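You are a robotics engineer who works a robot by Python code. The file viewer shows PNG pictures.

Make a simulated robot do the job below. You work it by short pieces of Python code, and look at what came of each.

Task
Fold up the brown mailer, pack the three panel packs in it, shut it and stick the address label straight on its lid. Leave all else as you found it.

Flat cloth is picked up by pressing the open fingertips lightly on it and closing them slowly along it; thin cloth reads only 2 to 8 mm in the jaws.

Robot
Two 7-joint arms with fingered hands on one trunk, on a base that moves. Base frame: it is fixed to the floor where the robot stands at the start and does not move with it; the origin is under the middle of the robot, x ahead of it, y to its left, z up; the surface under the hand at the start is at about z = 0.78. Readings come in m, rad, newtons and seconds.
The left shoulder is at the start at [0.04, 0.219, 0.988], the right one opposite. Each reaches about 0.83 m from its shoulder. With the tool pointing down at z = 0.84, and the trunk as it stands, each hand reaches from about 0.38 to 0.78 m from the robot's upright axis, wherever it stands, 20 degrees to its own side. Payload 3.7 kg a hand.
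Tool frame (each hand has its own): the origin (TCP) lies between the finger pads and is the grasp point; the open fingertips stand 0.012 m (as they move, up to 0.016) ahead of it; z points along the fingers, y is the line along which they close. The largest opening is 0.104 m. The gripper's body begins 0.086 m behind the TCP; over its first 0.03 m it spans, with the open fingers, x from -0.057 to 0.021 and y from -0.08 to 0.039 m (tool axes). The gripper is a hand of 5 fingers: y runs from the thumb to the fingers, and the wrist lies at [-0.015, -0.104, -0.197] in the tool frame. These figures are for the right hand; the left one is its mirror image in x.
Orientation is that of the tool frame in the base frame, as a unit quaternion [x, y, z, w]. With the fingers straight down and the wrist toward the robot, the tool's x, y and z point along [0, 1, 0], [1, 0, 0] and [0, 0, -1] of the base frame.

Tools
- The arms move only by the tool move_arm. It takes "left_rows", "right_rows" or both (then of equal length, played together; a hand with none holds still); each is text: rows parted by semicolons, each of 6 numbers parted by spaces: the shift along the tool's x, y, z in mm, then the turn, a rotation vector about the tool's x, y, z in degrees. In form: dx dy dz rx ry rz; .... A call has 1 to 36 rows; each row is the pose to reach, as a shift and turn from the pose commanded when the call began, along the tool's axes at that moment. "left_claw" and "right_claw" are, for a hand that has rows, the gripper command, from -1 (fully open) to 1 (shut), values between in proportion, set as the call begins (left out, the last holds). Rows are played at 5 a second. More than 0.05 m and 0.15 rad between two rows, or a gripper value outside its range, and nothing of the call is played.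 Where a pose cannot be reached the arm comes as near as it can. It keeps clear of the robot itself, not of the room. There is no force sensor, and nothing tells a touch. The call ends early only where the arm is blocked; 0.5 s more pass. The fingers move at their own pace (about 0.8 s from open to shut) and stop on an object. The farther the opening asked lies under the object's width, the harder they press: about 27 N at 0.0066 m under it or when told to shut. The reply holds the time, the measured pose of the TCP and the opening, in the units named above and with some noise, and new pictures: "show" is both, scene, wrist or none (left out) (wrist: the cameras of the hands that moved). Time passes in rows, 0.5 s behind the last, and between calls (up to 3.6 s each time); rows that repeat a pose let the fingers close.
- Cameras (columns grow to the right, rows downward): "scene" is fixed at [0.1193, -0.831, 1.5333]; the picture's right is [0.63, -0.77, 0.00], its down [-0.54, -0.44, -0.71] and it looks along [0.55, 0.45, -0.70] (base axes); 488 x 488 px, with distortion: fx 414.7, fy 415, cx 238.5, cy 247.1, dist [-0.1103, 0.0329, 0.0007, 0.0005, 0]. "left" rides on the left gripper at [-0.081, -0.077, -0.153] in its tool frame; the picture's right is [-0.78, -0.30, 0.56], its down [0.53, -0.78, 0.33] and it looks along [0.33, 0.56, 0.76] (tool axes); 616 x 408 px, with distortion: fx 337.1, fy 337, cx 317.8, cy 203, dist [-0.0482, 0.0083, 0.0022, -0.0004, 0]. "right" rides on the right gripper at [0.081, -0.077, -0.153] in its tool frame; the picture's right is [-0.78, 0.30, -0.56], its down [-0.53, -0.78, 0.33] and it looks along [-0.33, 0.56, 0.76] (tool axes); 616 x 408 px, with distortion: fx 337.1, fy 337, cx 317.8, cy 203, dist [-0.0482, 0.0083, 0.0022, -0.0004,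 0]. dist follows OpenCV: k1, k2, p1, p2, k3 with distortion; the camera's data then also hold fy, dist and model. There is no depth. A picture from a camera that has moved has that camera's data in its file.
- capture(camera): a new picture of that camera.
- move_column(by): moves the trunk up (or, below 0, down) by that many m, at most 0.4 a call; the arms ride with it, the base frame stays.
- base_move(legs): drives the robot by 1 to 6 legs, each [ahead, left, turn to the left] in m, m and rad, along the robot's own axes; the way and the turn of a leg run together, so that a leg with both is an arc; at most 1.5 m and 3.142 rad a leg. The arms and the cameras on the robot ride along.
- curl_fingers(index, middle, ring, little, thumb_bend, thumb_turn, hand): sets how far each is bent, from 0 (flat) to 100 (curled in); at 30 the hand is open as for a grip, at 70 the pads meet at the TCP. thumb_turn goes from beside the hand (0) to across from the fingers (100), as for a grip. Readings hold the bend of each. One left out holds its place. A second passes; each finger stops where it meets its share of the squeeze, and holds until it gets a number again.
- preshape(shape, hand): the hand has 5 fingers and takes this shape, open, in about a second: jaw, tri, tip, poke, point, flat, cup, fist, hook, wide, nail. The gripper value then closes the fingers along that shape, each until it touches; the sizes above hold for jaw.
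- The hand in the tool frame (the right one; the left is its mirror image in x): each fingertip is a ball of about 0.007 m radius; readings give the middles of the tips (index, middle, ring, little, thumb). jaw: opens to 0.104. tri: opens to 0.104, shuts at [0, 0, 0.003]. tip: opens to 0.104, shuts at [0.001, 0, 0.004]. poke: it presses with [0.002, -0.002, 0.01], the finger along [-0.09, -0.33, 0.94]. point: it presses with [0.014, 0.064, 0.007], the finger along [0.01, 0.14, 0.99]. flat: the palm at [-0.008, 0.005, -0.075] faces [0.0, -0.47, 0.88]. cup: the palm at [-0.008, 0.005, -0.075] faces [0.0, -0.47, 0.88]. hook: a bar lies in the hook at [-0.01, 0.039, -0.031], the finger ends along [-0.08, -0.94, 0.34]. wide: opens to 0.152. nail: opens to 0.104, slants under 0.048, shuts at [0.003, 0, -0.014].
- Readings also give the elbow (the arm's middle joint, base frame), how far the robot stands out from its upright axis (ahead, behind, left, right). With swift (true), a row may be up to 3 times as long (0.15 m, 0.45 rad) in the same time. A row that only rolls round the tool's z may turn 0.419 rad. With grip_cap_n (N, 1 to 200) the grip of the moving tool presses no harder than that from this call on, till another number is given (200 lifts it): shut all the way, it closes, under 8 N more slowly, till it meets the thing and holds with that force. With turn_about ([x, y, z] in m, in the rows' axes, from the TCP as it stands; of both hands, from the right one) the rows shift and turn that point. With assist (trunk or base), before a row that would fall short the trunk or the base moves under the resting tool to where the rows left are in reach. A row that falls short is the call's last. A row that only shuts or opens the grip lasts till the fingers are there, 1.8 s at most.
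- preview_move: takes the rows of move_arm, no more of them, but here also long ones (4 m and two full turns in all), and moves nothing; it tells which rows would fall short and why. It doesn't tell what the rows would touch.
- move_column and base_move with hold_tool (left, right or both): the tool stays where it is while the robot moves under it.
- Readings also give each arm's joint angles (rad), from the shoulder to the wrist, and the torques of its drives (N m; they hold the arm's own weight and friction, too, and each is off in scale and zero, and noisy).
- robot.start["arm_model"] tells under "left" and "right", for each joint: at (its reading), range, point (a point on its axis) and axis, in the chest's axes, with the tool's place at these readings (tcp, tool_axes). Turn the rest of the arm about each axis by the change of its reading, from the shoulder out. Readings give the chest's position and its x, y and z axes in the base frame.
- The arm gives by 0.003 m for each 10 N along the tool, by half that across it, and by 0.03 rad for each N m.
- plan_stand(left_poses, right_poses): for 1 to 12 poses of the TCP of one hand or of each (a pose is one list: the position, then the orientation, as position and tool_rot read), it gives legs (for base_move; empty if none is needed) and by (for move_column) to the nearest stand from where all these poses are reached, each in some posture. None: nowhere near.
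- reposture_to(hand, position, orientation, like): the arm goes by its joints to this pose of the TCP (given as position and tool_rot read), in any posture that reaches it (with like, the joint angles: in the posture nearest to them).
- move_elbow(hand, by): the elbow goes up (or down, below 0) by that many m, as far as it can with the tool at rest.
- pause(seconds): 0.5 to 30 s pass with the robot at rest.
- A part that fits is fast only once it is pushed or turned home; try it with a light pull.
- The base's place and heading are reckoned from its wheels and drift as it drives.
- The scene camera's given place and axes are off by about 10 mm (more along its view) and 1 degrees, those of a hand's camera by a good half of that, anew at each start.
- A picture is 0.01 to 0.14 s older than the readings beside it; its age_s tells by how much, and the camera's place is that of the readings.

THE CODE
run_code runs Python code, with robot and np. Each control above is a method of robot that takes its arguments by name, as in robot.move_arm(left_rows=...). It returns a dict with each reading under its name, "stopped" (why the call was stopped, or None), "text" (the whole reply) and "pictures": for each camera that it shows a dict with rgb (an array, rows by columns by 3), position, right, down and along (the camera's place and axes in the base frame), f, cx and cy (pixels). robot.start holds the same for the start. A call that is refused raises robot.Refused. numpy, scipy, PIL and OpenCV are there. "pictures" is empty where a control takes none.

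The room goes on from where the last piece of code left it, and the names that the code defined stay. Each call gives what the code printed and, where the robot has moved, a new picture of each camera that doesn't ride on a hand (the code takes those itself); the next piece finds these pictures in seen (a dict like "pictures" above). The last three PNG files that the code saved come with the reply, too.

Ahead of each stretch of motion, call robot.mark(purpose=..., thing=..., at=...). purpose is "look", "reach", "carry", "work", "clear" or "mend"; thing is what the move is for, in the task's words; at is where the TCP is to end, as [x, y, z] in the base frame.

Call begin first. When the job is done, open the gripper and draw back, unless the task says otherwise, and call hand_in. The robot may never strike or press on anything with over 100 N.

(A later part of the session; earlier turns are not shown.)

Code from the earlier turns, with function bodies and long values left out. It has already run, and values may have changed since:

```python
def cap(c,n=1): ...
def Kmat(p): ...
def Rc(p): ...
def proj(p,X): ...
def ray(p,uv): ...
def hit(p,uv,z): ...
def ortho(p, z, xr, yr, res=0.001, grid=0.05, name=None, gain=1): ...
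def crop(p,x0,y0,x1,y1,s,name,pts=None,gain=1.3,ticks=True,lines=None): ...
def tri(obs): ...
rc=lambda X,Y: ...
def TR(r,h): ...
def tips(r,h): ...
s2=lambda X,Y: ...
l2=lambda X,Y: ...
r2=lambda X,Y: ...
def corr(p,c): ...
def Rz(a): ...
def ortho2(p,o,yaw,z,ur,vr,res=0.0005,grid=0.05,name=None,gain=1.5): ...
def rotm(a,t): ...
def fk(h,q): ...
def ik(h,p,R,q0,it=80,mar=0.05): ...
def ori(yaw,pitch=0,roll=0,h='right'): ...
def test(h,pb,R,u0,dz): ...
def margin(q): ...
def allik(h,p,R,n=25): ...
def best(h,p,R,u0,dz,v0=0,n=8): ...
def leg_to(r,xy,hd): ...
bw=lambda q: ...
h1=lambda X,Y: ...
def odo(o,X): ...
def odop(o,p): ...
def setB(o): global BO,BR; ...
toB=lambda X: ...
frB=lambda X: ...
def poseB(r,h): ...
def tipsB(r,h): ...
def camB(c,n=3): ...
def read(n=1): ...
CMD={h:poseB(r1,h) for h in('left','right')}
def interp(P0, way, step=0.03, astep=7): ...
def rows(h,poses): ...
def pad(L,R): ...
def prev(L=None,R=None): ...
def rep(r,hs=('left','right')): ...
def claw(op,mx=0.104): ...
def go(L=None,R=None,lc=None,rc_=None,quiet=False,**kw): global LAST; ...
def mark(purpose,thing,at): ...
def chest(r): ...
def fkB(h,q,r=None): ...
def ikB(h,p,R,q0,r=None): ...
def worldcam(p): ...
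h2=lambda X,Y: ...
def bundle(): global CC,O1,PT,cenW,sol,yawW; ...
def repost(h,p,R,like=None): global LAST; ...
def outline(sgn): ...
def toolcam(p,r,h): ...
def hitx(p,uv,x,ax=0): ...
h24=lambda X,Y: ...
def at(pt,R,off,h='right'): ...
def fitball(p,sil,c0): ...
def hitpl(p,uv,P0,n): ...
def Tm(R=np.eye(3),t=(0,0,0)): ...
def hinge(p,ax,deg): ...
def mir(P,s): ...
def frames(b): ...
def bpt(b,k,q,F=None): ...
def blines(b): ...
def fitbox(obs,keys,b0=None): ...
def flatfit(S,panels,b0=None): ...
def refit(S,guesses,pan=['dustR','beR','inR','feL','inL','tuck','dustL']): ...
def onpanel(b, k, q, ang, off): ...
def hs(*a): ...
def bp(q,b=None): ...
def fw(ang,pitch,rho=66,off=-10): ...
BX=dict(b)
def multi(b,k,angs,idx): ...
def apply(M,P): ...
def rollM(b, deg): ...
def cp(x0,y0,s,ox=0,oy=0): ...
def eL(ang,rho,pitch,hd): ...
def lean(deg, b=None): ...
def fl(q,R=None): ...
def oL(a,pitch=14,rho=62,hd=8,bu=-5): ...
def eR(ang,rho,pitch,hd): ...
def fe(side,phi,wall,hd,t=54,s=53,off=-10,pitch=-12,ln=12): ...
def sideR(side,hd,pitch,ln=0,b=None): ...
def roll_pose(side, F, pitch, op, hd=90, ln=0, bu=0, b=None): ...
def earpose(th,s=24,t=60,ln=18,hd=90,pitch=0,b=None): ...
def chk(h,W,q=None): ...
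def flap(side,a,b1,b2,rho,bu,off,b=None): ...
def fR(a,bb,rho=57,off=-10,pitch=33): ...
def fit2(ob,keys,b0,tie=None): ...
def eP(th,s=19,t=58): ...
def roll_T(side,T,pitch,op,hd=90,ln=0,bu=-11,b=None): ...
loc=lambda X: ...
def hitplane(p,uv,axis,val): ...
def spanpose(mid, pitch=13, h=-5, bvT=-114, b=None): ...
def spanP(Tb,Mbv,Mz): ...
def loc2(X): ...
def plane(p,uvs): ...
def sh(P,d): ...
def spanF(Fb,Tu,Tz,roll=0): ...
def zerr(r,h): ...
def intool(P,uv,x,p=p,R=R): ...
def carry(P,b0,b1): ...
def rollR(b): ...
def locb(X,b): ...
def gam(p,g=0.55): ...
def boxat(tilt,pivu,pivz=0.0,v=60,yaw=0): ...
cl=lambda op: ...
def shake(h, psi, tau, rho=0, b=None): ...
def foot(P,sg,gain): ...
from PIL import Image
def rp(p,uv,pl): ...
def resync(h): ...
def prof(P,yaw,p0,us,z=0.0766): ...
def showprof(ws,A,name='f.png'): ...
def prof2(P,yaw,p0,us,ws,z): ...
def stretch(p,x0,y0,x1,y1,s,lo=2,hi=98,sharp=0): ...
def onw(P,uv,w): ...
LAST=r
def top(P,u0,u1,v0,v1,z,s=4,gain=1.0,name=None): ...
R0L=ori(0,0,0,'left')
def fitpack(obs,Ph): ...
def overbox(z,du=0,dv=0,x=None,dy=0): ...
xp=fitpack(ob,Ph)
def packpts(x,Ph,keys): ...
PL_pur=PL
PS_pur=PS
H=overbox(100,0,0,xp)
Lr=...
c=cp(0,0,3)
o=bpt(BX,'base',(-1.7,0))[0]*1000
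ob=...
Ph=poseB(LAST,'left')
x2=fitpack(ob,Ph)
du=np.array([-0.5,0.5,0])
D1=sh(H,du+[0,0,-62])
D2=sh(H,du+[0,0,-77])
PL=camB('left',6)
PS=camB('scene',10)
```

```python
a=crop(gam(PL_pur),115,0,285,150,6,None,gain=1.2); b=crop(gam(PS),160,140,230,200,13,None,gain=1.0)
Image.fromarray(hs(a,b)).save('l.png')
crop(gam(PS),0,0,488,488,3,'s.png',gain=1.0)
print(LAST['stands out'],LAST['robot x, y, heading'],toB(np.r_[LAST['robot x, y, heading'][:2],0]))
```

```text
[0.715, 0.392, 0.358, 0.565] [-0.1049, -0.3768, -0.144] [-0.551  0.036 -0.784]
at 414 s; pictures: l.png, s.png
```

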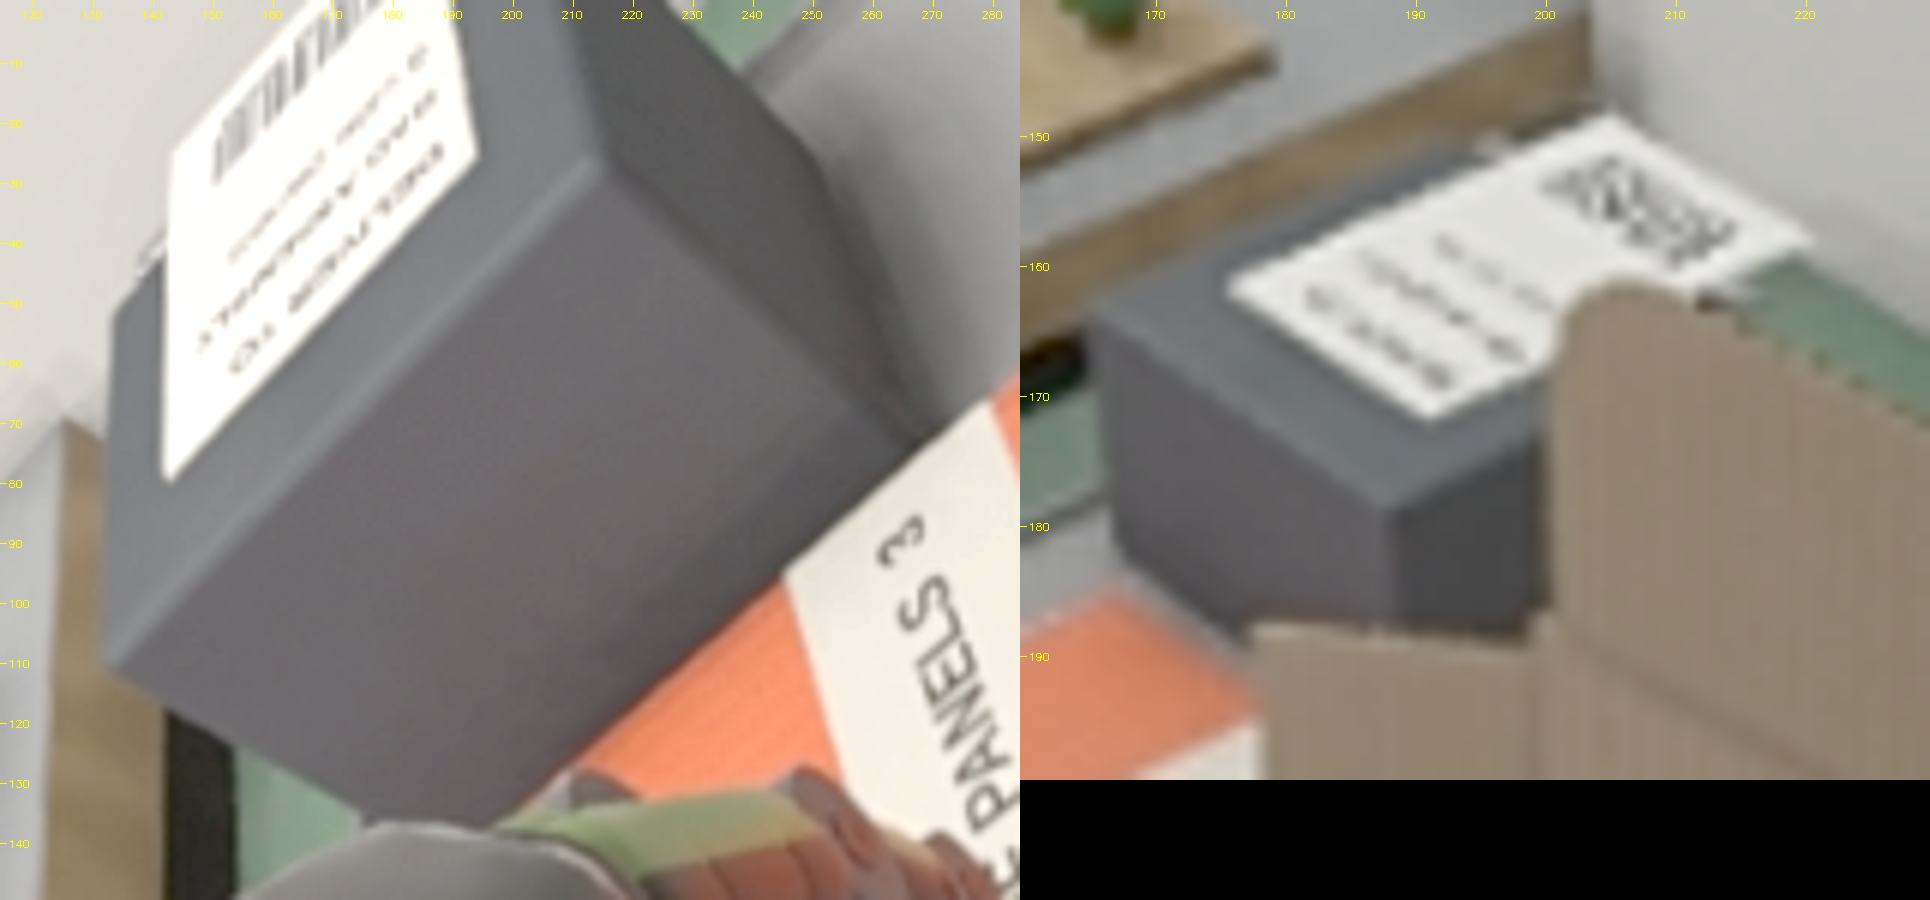

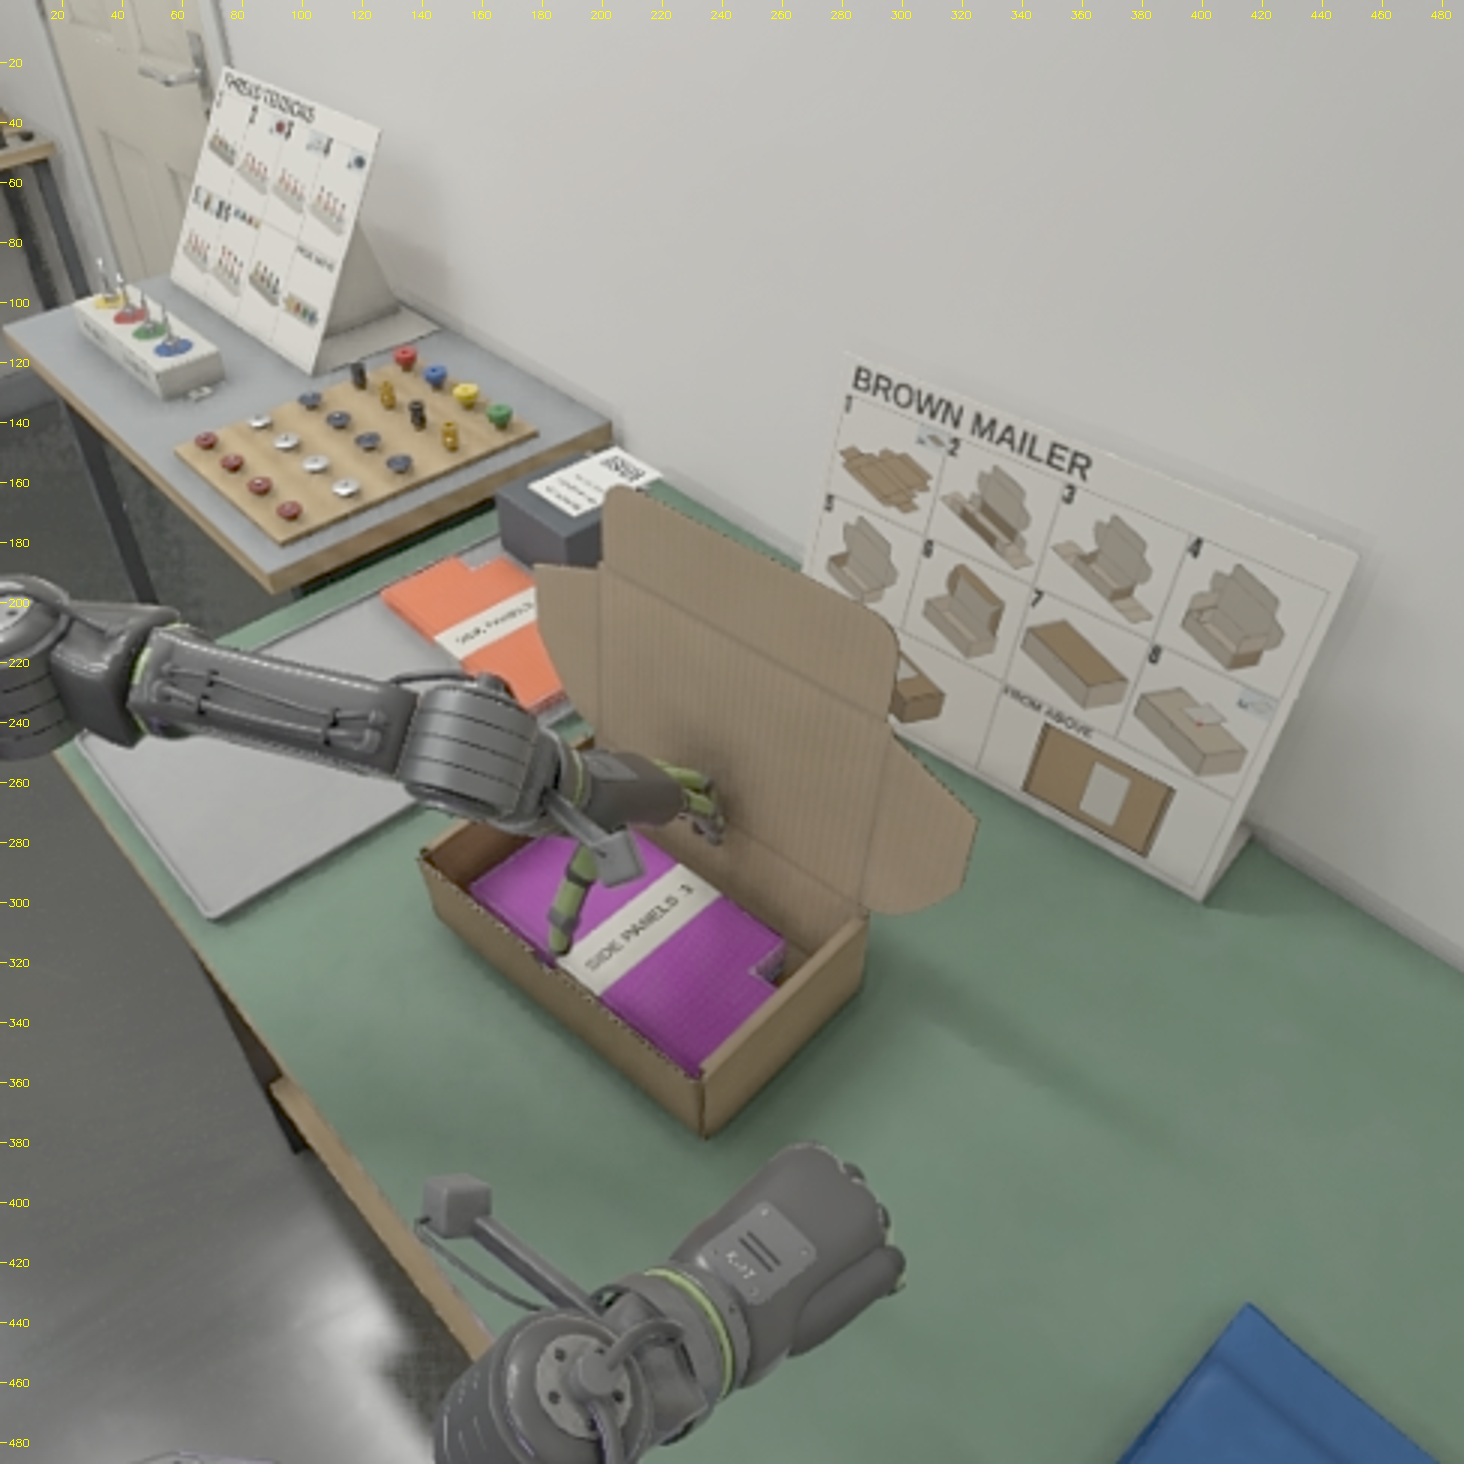

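```python
cL=cp(115,0,6); cS=cp(160,140,13,1020)
for n,a,b in [('lab NL',(167,484),(1225,289)),('lab NR',(480,157),(1430,422)),('lab FL',(175,150),(1612,113)),('blk NL',(105,665),(1088,312)),('blk NR',(600,168),(1393,507)),('blk FL',(112,315),(1465,143)),('tab2 far corner',(65,420),(1590,0))]:
    X,e=tri([(PL_pur,cL(*a)),(PS,cS(*b))]); print(n,(X*1000).round(1),e)
print('FR',hit(PS,[cS(1818,243)],0.075)*1000)
c=cp(0,0,3)
print('table edge',hit(PS,[c(130,855),c(480,1330)],-0.0035)*1000)
print('table left edge',hit(PS,[c(220,638),c(490,515)],-0.0035)*1000)
print('table far edge',hit(PS,[c(665,480),c(800,572),c(1460,970)],-0.0035)*1000)
print('sign foot',hit(PS,[c(1203,902),c(895,735)],-0.0035)*1000)
for z in(0.0,0.03,0.06): print('tab2',hit(PS,[c(272,577),c(610,420),c(5,328)],z).round(3).tolist())
print(hit(PS,[c(275,1082),c(480,1355)],-0.3)*1000)
```

```text
lab NL [332.  554.5  75.1] [array([-0.5, -0.1]), array([0.1, 0.1])]
lab NR [332.4 477.   74.9] [array([-0.5, -0.1]), array([0. , 0.1])]
lab FL [447.8 553.7  75.2] [array([-1.1, -0.2]), array([0.1, 0.3])]
blk NL [306.  574.   72.1] [array([ 0.4, -0. ]), array([-0.1, -0.1])]
blk NR [308.  459.   71.6] [array([-1.1, -0.3]), array([0.1, 0.3])]
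blk FL [418.6 576.2  71.1] [array([0.7, 0. ]), array([-0.1, -0.2])]
tab2 far corner [524.9 661.2  33.9] [array([-1.2, -0.1]), array([0.2, 0.4])]
FR [[446.208 475.793  75.   ]]
table edge [[-167.895  437.344   -3.5  ]
 [-171.585  -68.183   -3.5  ]]
table left edge [[ 18.05  651.02   -3.5  ]
 [337.665 645.824  -3.5  ]]
table far edge [[ 524.309  568.813   -3.5  ]
 [ 509.007  339.441   -3.5  ]
 [ 517.078 -354.616   -3.5  ]]
sign foot [[ 430.178 -180.51    -3.5  ]
 [ 396.06   110.609   -3.5  ]]
tab2 [[0.103, 0.703, 0.0], [0.562, 0.715, 0.0], [0.106, 1.559, 0.0]]
tab2 [[0.089, 0.66, 0.03], [0.529, 0.671, 0.03], [0.092, 1.481, 0.03]]
tab2 [[0.074, 0.616, 0.06], [0.496, 0.627, 0.06], [0.077, 1.403, 0.06]]
[[-148.606  380.798 -300.   ]
 [-149.371   36.619 -300.   ]]
at 414 s; pictures: none, as the robot has not moved
```

```python
print(BO,np.degrees(np.arctan2(BR[1,0],BR[0,0])))
Lr=interp(CMD['left'],[(np.array([72,80,102])/1000,CMD['left'][1],1),(np.array([50,125,118])/1000,ori(3,0,0,'left')),(np.array([34,220,120])/1000,ori(2,0,0,'left')),(np.array([52,320,112])/1000,ori(1,0,0,'left')),(np.array([115,398,98])/1000,R0L)],0.042)
print(len(Lr)); prev(Lr)
mark('reach','orange panel pack',np.array([222,455,7])/1000)
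r=go(L=Lr,lc=cl(0.134))
PL0=camB('left',6); PS0=camB('scene',10); PR0=camB('right',6)
crop(gam(PL0),0,0,616,408,2,'l.png',gain=1.0)
```

```text
[ 0.436 -0.488  0.784] -7.908326454430073
12
every row is in reach
left fingertips at the last pose, as now bent (base frame): [[0.673, -0.125, 0.887], [0.676, -0.108, 0.885], [0.679, -0.091, 0.889], [0.677, -0.076, 0.908], [0.534, -0.099, 0.888]]
left p [115.8 398.9  96.8] err [ 0.8  0.9 -1.2] [ 0.2  0.  -0. ] open 0.1339 q [ 1.54  0.83 -1.48  1.08  1.33 -0.99  0.32] elb [-279.  473.  285.]
   tips [[189.0, 393.3, 104.4], [189.3, 409.5, 102.7], [190.4, 426.6, 106.3], [184.9, 441.5, 125.4], [41.9, 400.4, 103.7]] tq [15.8  0.7  4.   0.  -0.1  0.5 -0.2]
at 418 s; pictures: scene, l.png
```

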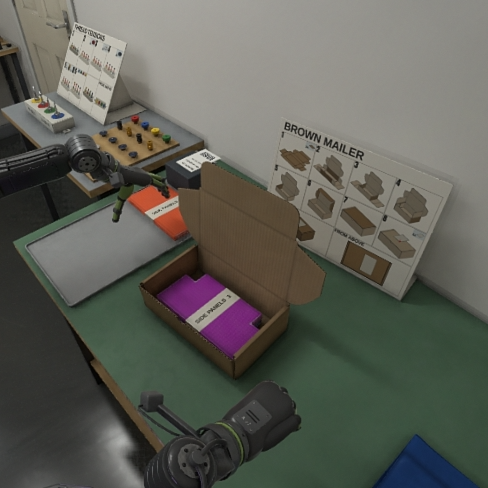

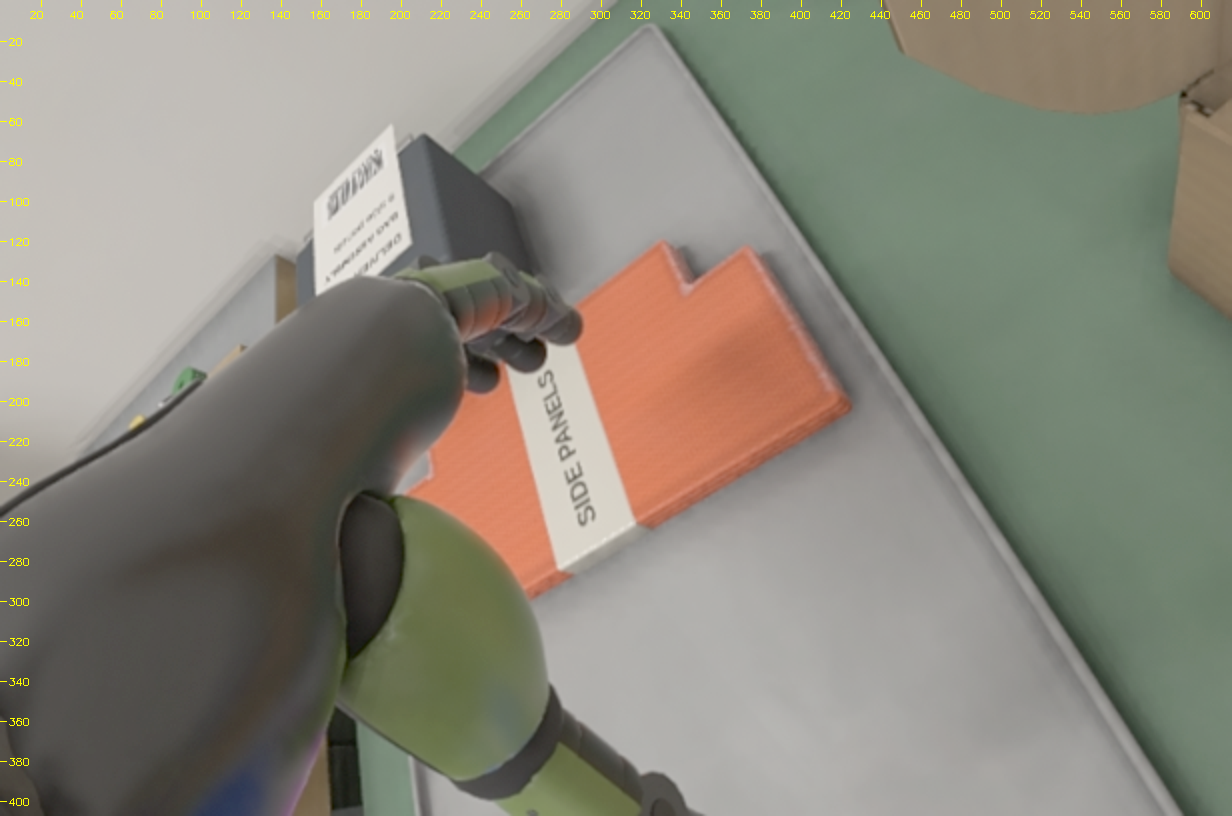

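```python
r=robot.base_move(legs=[[0.075,0.055,0.0]]); LAST=r
print(r['stopped'],r['robot x, y, heading'],toB(np.r_[r['robot x, y, heading'][:2],0])); rep(r)
resync('left');resync('right')
PL=camB('left',6); PS=camB('scene',10); PR=camB('right',6)
a=top(PL0,140,330,310,520,15,4); b=top(PL,140,330,310,520,15,4)
Image.fromarray(hs(a,b)).save('t.png')
crop(gam(PL),0,0,616,408,2.5,'l.png',gain=1.0)
```

```text
None [-0.0226, -0.336, -0.15] [-0.475  0.087 -0.784]
left p [189.2 454.3  97.5] err [74.2 56.3 -0.5] [ 0.1 -0.1  0. ] open 0.1339 q [ 1.54  0.83 -1.48  1.09  1.33 -0.99  0.32] elb [-206.  526.  286.]
   tips [[262.4, 448.9, 105.2], [262.6, 465.1, 103.5], [263.7, 482.2, 107.1], [258.2, 497.0, 126.1], [115.2, 455.8, 104.3]] tq [16.6  1.7  3.8  0.5 -0.2  0.5 -0.1]
right p [  47.1 -146.8  123.7] err [77.1 53.2 -1.3] [0.2 0.2 0.4] open 0.0 q [ 1.33  1.13 -1.42  2.22  0.44 -1.13  1.31] elb [-290. -411.  255.]
   tips [[18.1, -142.7, 173.0], [16.6, -157.1, 172.9], [11.9, -172.6, 175.4], [9.5, -184.2, 180.6], [55.2, -126.8, 149.2]] tq [11.1  1.8  6.3  0.8 -1.   0.3  0.1]
left cmd-meas [ 0.427 -0.803  0.42 ]
right cmd-meas [-0.076  1.156  0.248]
at 420 s; pictures: scene, t.png, l.png
```

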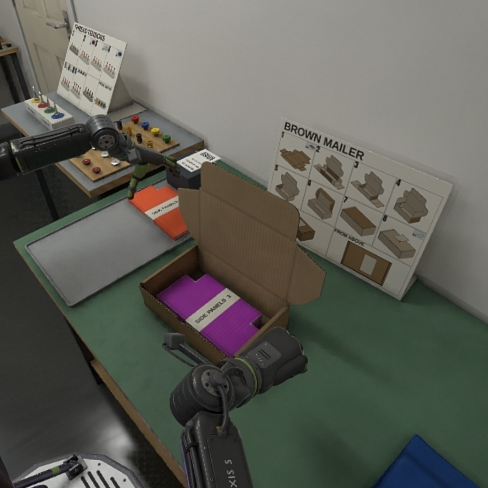

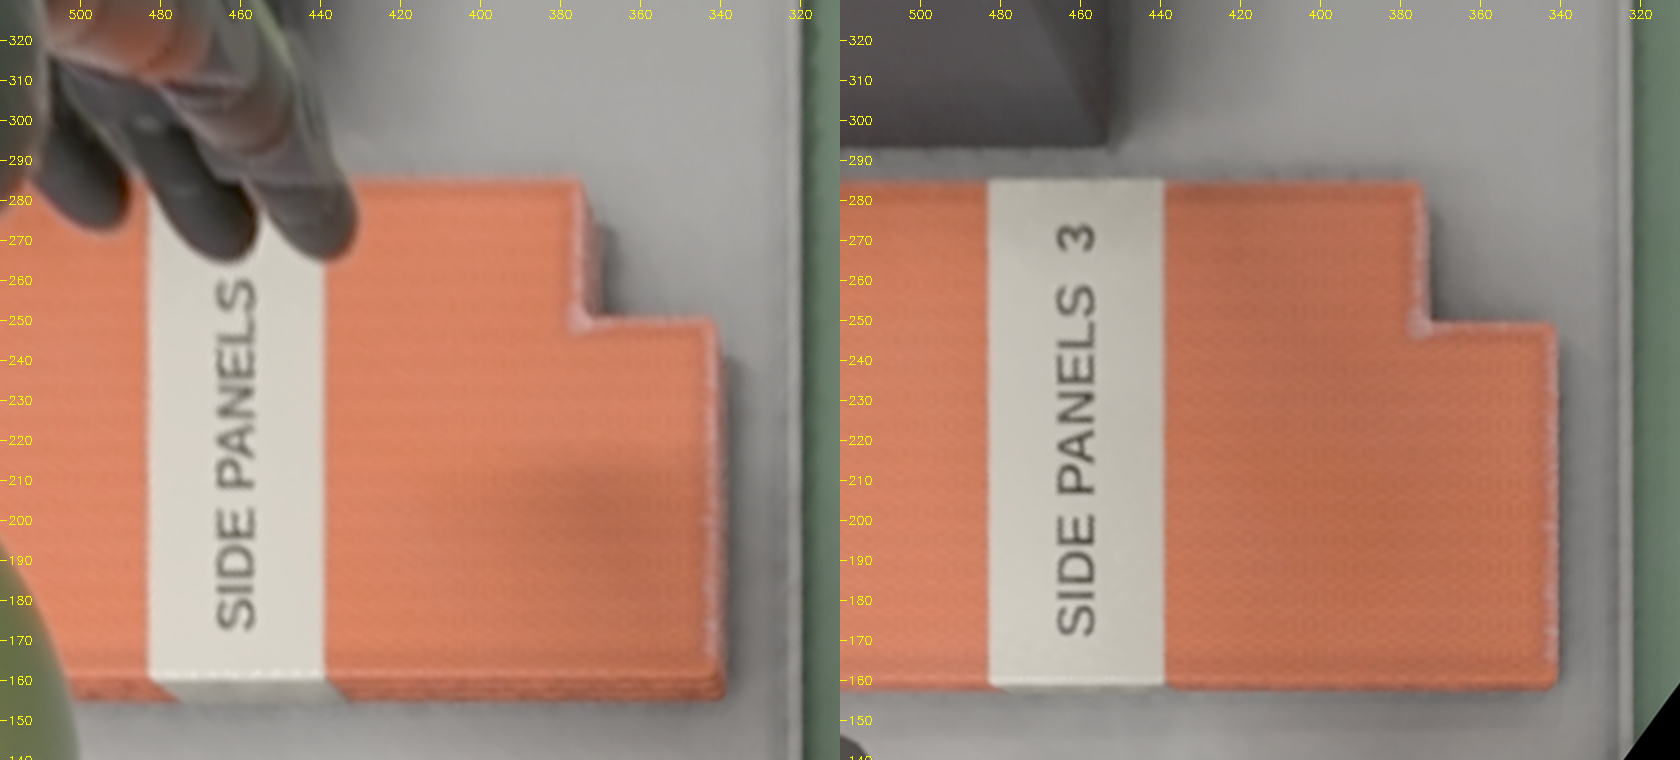

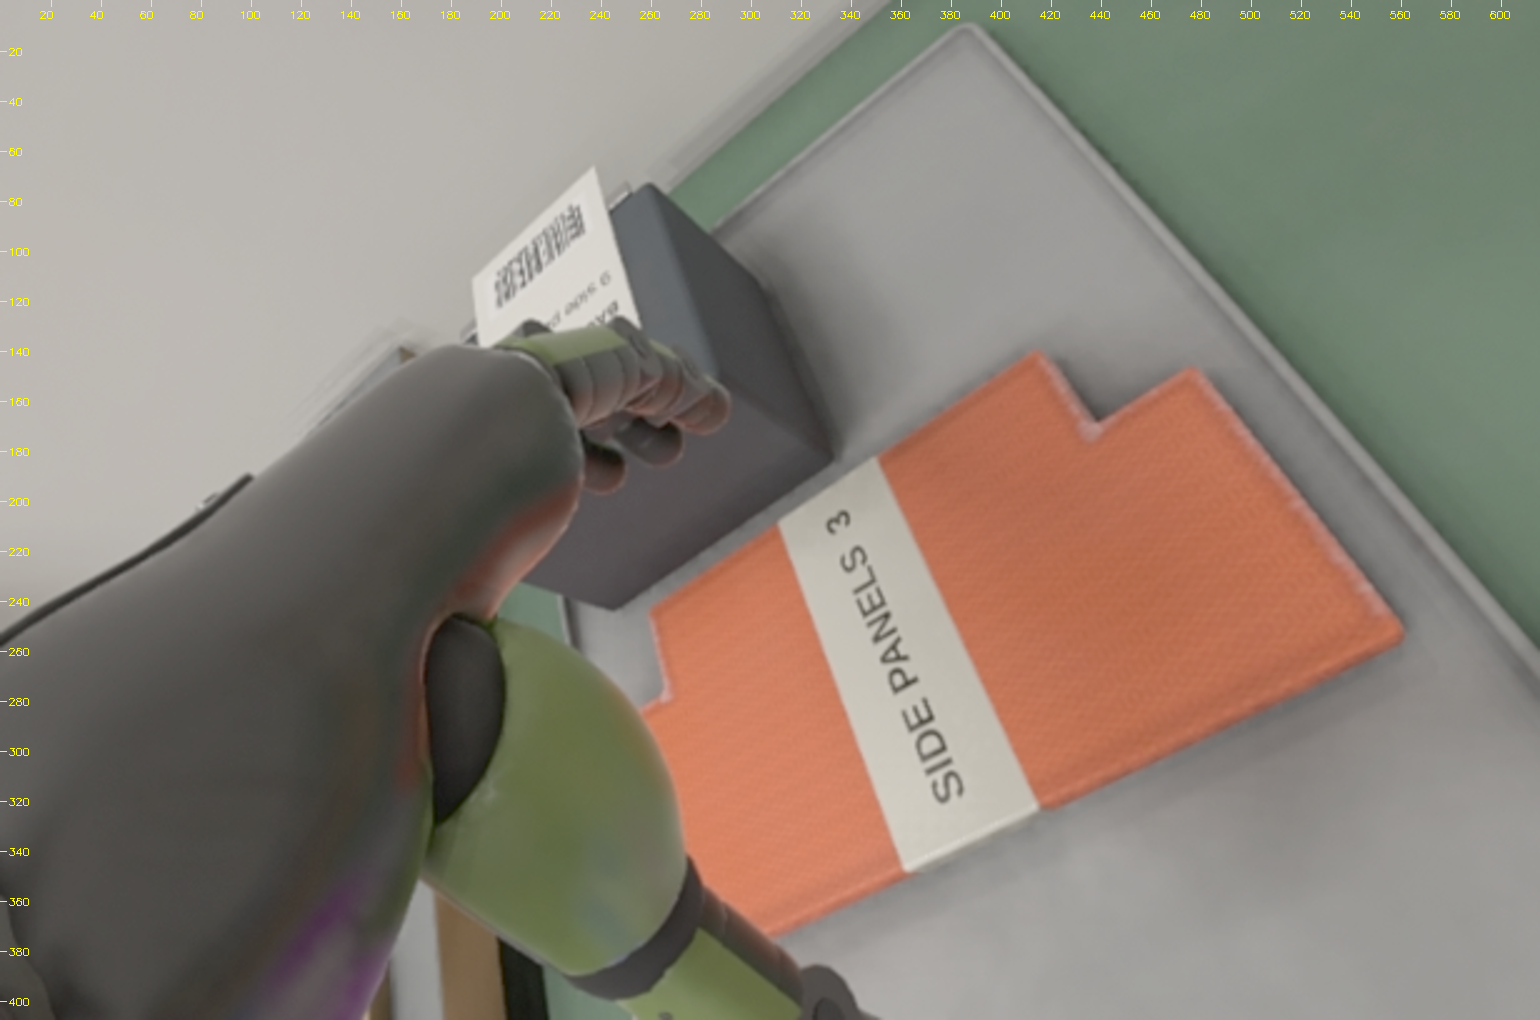

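```python
G=(np.array([220.6,457,7.0])/1000,R0L)
Lr=interp(CMD['left'],[(np.array([213,457,66])/1000,R0L,1),(np.array([219.5,457,32])/1000,R0L,2)])
prev(Lr+[G])
r=go(L=Lr)
PL=camB('left',6); PL_or=PL
top(PL,140,330,310,520,15,4,name='t.png')
crop(gam(PL),100,0,616,408,3,'l.png',gain=1.1)
```

```text
every row is in reach
left fingertips at the last pose, as now bent (base frame): [[0.789, -0.082, 0.798], [0.792, -0.065, 0.797], [0.796, -0.048, 0.801], [0.792, -0.032, 0.82], [0.644, -0.054, 0.798]]
left p [219.2 457.   49.6] err [-0.3 -0.  17.6] [ 0.2 -4.1  0.3] open 0.1357 q [ 1.42  0.73 -1.46  0.89  1.32 -0.81  0.23] elb [-188.  498.  255.]
   tips [[291.7, 451.8, 62.5], [294.4, 468.2, 62.5], [292.8, 485.1, 64.5], [285.8, 499.9, 83.1], [145.0, 458.1, 51.1]] tq [ 5.6 -0.8 -1.1 -0.7  0.1 -0.7 -0.1]
at 421 s; pictures: scene, t.png, l.png
```

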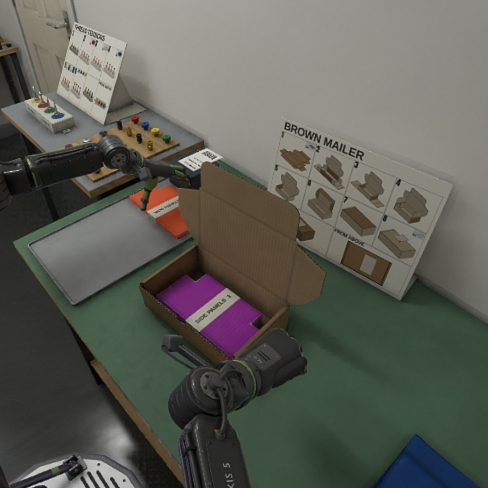

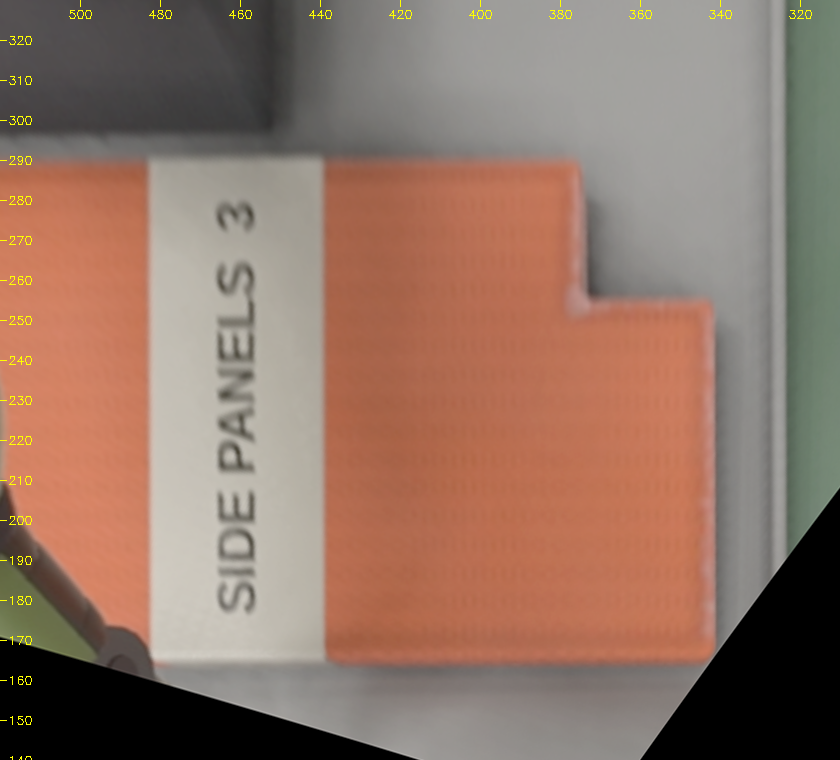

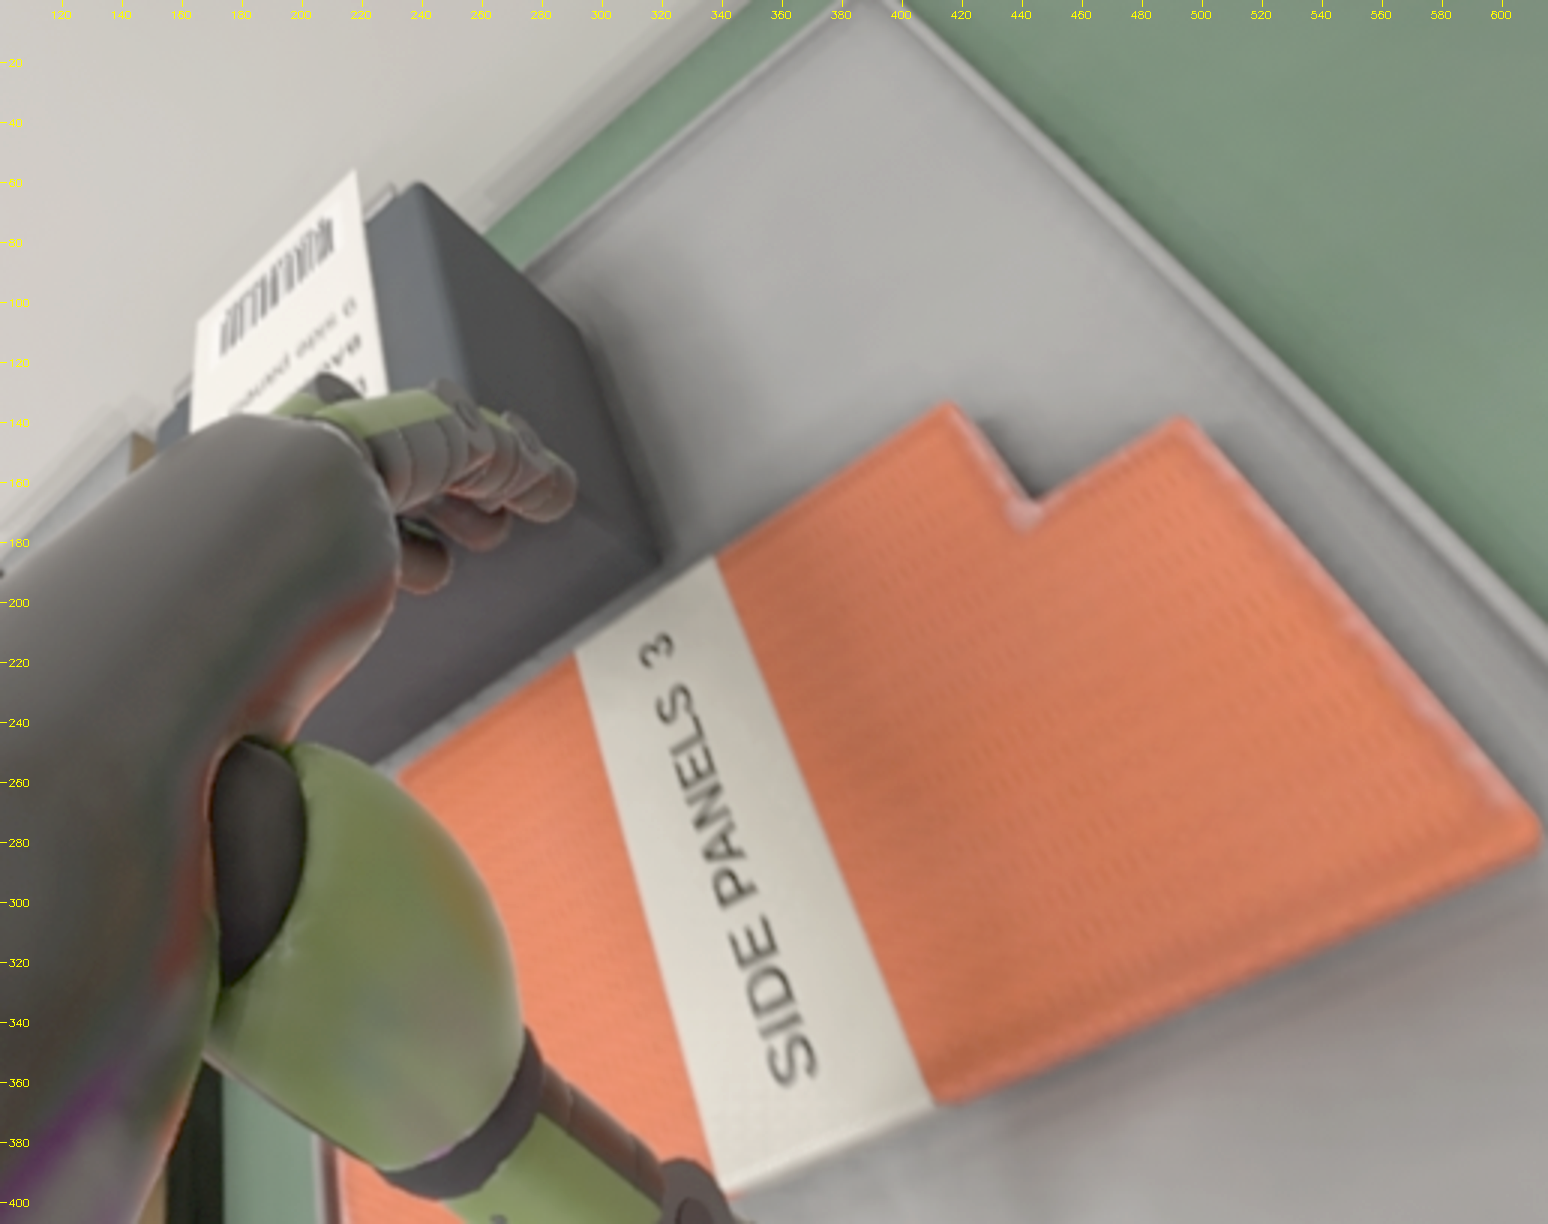

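```python
G=(np.array([222.6,408,6.8])/1000,R0L)
Lr=interp(CMD['left'],[(np.array([214,457,62])/1000,R0L,2),(np.array([211,440,64])/1000,R0L,1),(np.array([216,412,54])/1000,R0L,1),(np.array([222,408,34])/1000,R0L,1)])
mark('mend','orange panel pack',G[0])
r=go(L=Lr)
PL=camB('left',6); PL_or=PL; PS=camB('scene',10)
top(PL,140,330,310,520,15,4,name='t.png')
crop(gam(PL),100,0,616,408,3,'l.png',gain=1.1)
a=crop(gam(PS_pur),150,140,230,210,9,None,gain=1.0); b=crop(gam(PS),150,140,230,210,9,None,gain=1.0)
Image.fromarray(hs(a,b)).save('s.png')
```

```text
left p [222.5 408.   33.5] err [ 0.5 -0.  -0.5] [ 0.1 -0.1  0. ] open 0.134 q [ 1.44  0.65 -1.51  0.91  1.29 -0.88  0.35] elb [-170.  481.  257.]
   tips [[295.6, 402.5, 41.2], [296.6, 419.2, 39.3], [297.0, 435.8, 43.1], [290.9, 451.2, 62.7], [148.5, 409.4, 40.3]] tq [17.8  2.5  3.3  0.6 -0.2  0.6 -0.1]
at 422 s; pictures: scene, t.png, l.png, s.png
```

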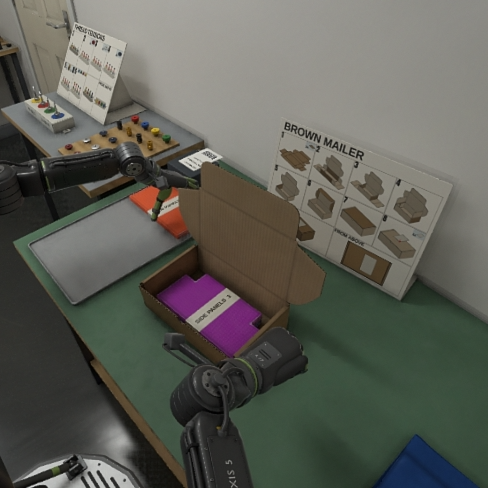

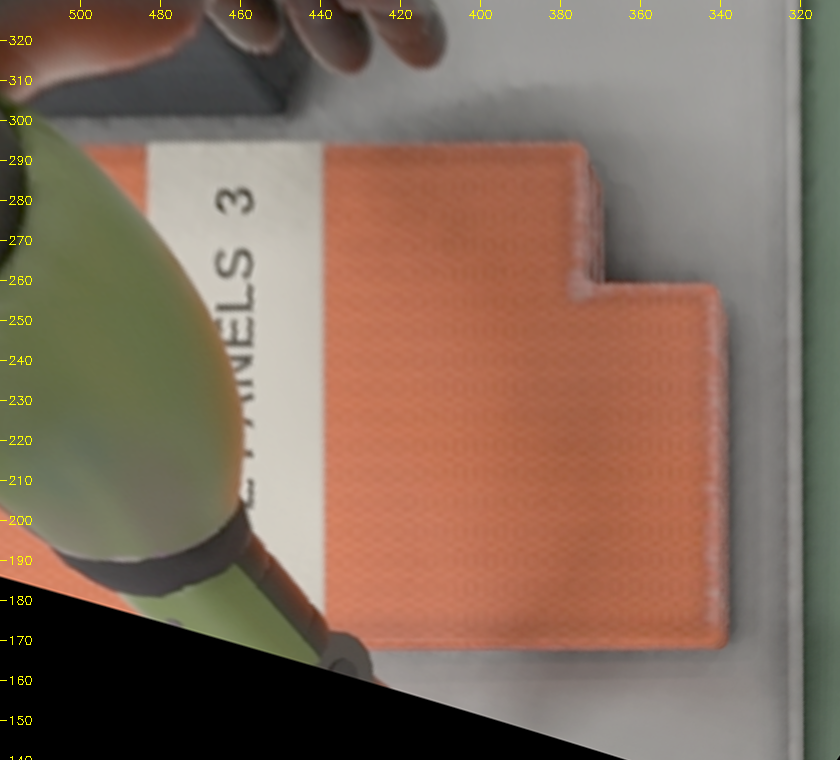

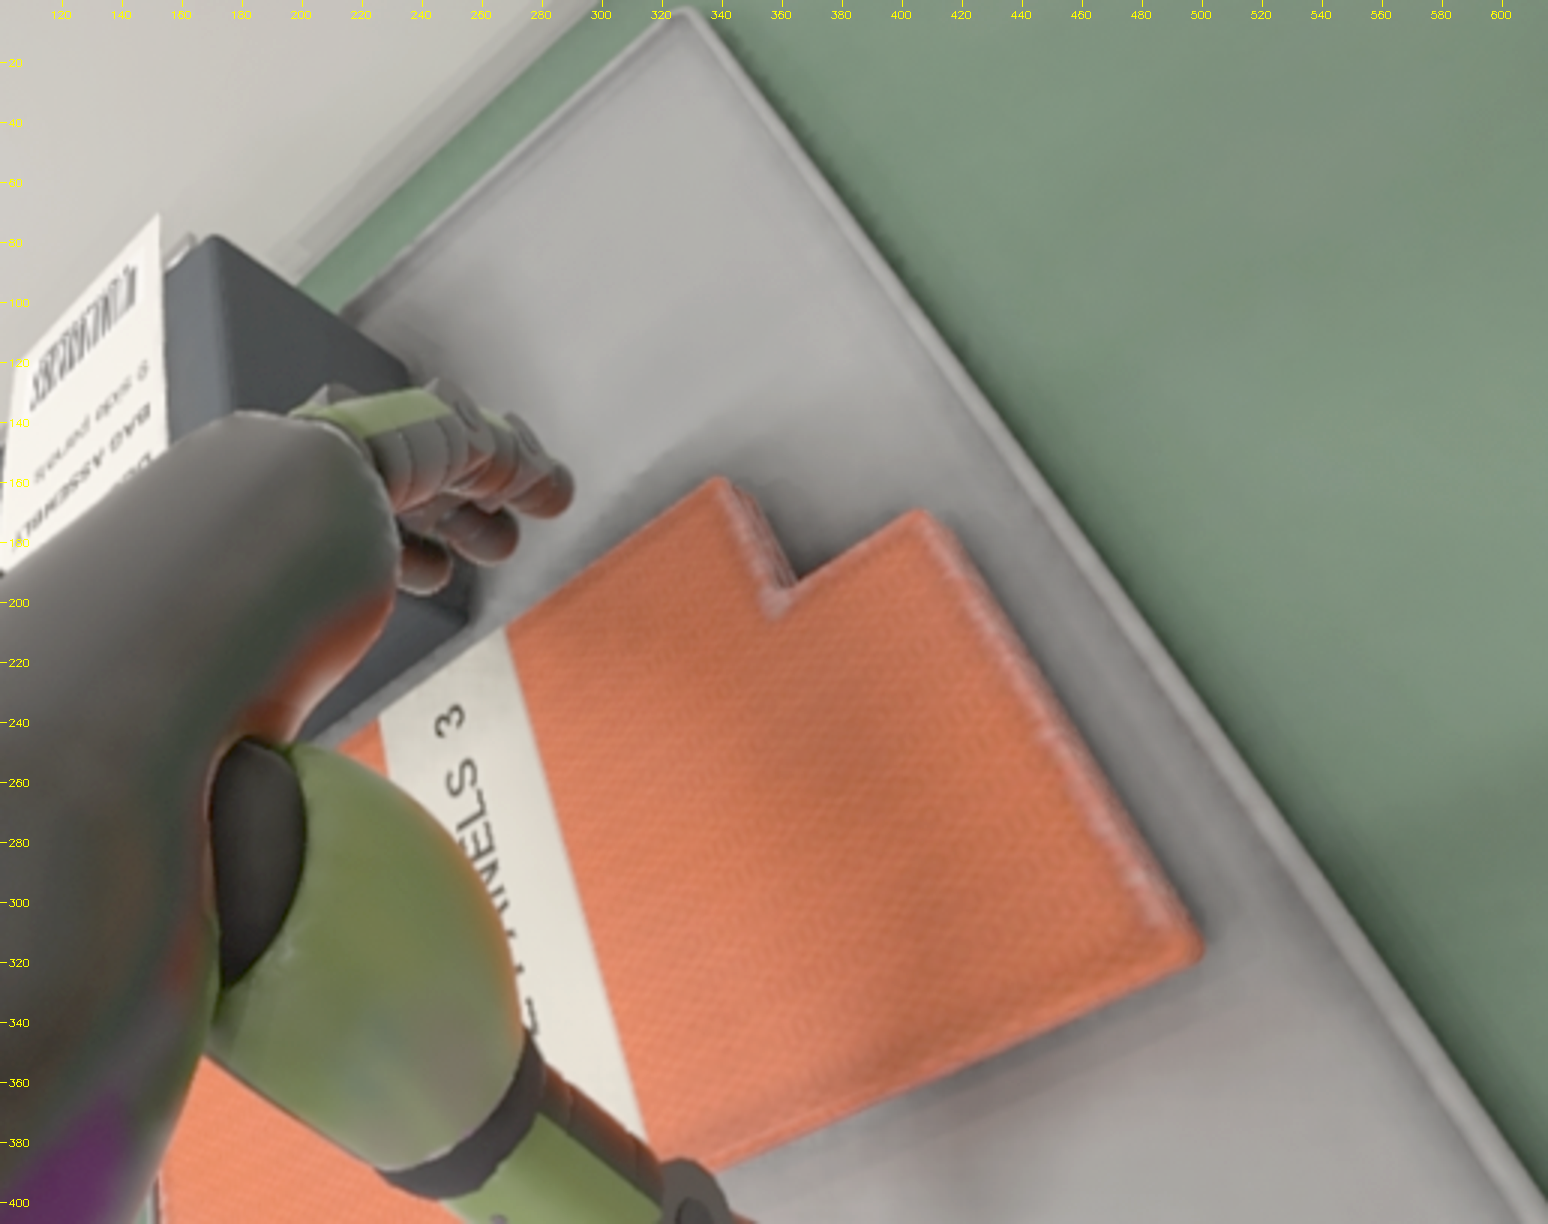

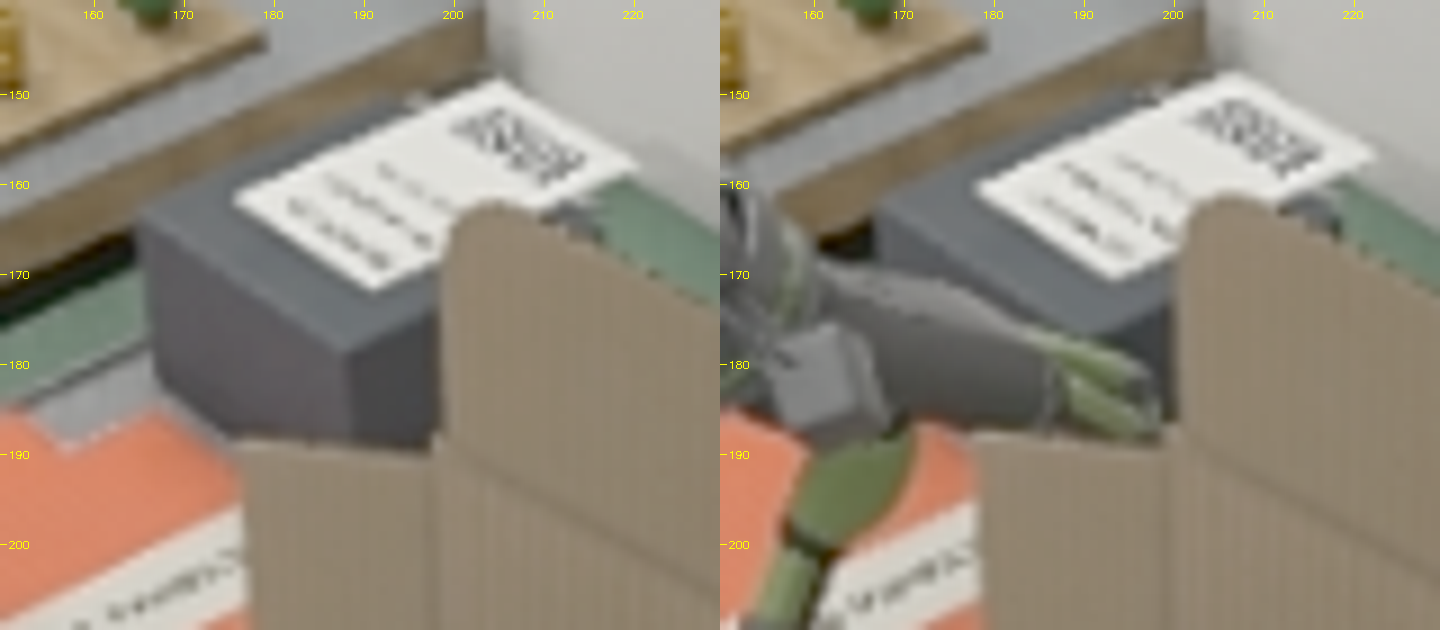

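```python
G=(np.array([231.3,408.5,6.8])/1000,R0L)
mark('reach','orange panel pack',G[0])
r=go(L=interp(CMD['left'],[(sh(G,(0,0,19))[0],R0L,1),(G[0],R0L,2)]))
if abs(zerr(r,'left')[2])<3:
    r=go(L=[G]*4,lc=1,grip_cap_n=18)
    mark('carry','orange panel pack',bpt(BX,'base',(0,0,36))[0])
    r=go(L=interp(G,[(sh(G,(-3,0,8))[0],R0L,1),(sh(G,(-18,0,30))[0],R0L,1)]))
    print(r['left_bend'],r['left_fingertips'])
PL=camB('left',6);PS=camB('scene',10)
crop(gam(PL),100,0,616,408,3,'l.png',gain=1.0)
crop(gam(PS),100,140,235,270,8,'s.png',gain=1.0)
```

```text
left p [232.2 407.3   7.3] err [ 0.9 -1.2  0.5] [ 0.1 -0.1  0. ] open 0.134 q [ 1.39  0.59 -1.49  0.79  1.3  -0.82  0.29] elb [-162.  464.  246.]
   tips [[305.4, 401.9, 15.0], [306.4, 418.6, 13.1], [306.8, 435.2, 16.9], [300.7, 450.5, 36.5], [158.3, 408.7, 14.1]] tq [17.8  3.1  2.7  0.8 -0.1  0.6 -0.1]
left p [232.  407.7   9. ] err [ 0.7 -0.8  2.2] [ 0.  -0.3  0. ] open 0.1205 q [ 1.39  0.59 -1.49  0.79  1.3  -0.82  0.29] elb [-164.  463.  242.]
   tips [[300.0, 401.3, 11.8], [299.1, 418.2, 11.1], [298.8, 435.8, 12.2], [291.6, 450.4, 30.3], [162.3, 407.1, 11.6]] tq [15.8  2.8  2.2  0.8 -0.1  0.2 -0.2]
left p [212.9 406.7  37.2] err [-0.4 -0.1  0.4] [ 0.2 -0.1 -0. ] open 0.1199 q [ 1.44  0.68 -1.49  0.98  1.25 -0.89  0.4 ] elb [-178.  493.  254.]
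   tips [[280.9, 400.2, 39.7], [280.1, 417.1, 39.1], [280.0, 433.7, 41.2], [272.8, 449.2, 58.4], [144.9, 406.9, 40.0]] tq [17.   1.3  3.9  0.2 -0.   0.5 -0.2]
[25.0, 26.0, 25.0, 26.0, 3.0, 98.0] [[-0.0064, 0.068, -0.0024], [0.0105, 0.0671, -0.0017], [0.0271, 0.067, -0.0038], [0.0427, 0.0598, -0.0209], [0.0002, -0.068, -0.0028]]
at 426 s; pictures: scene, l.png, s.png
```

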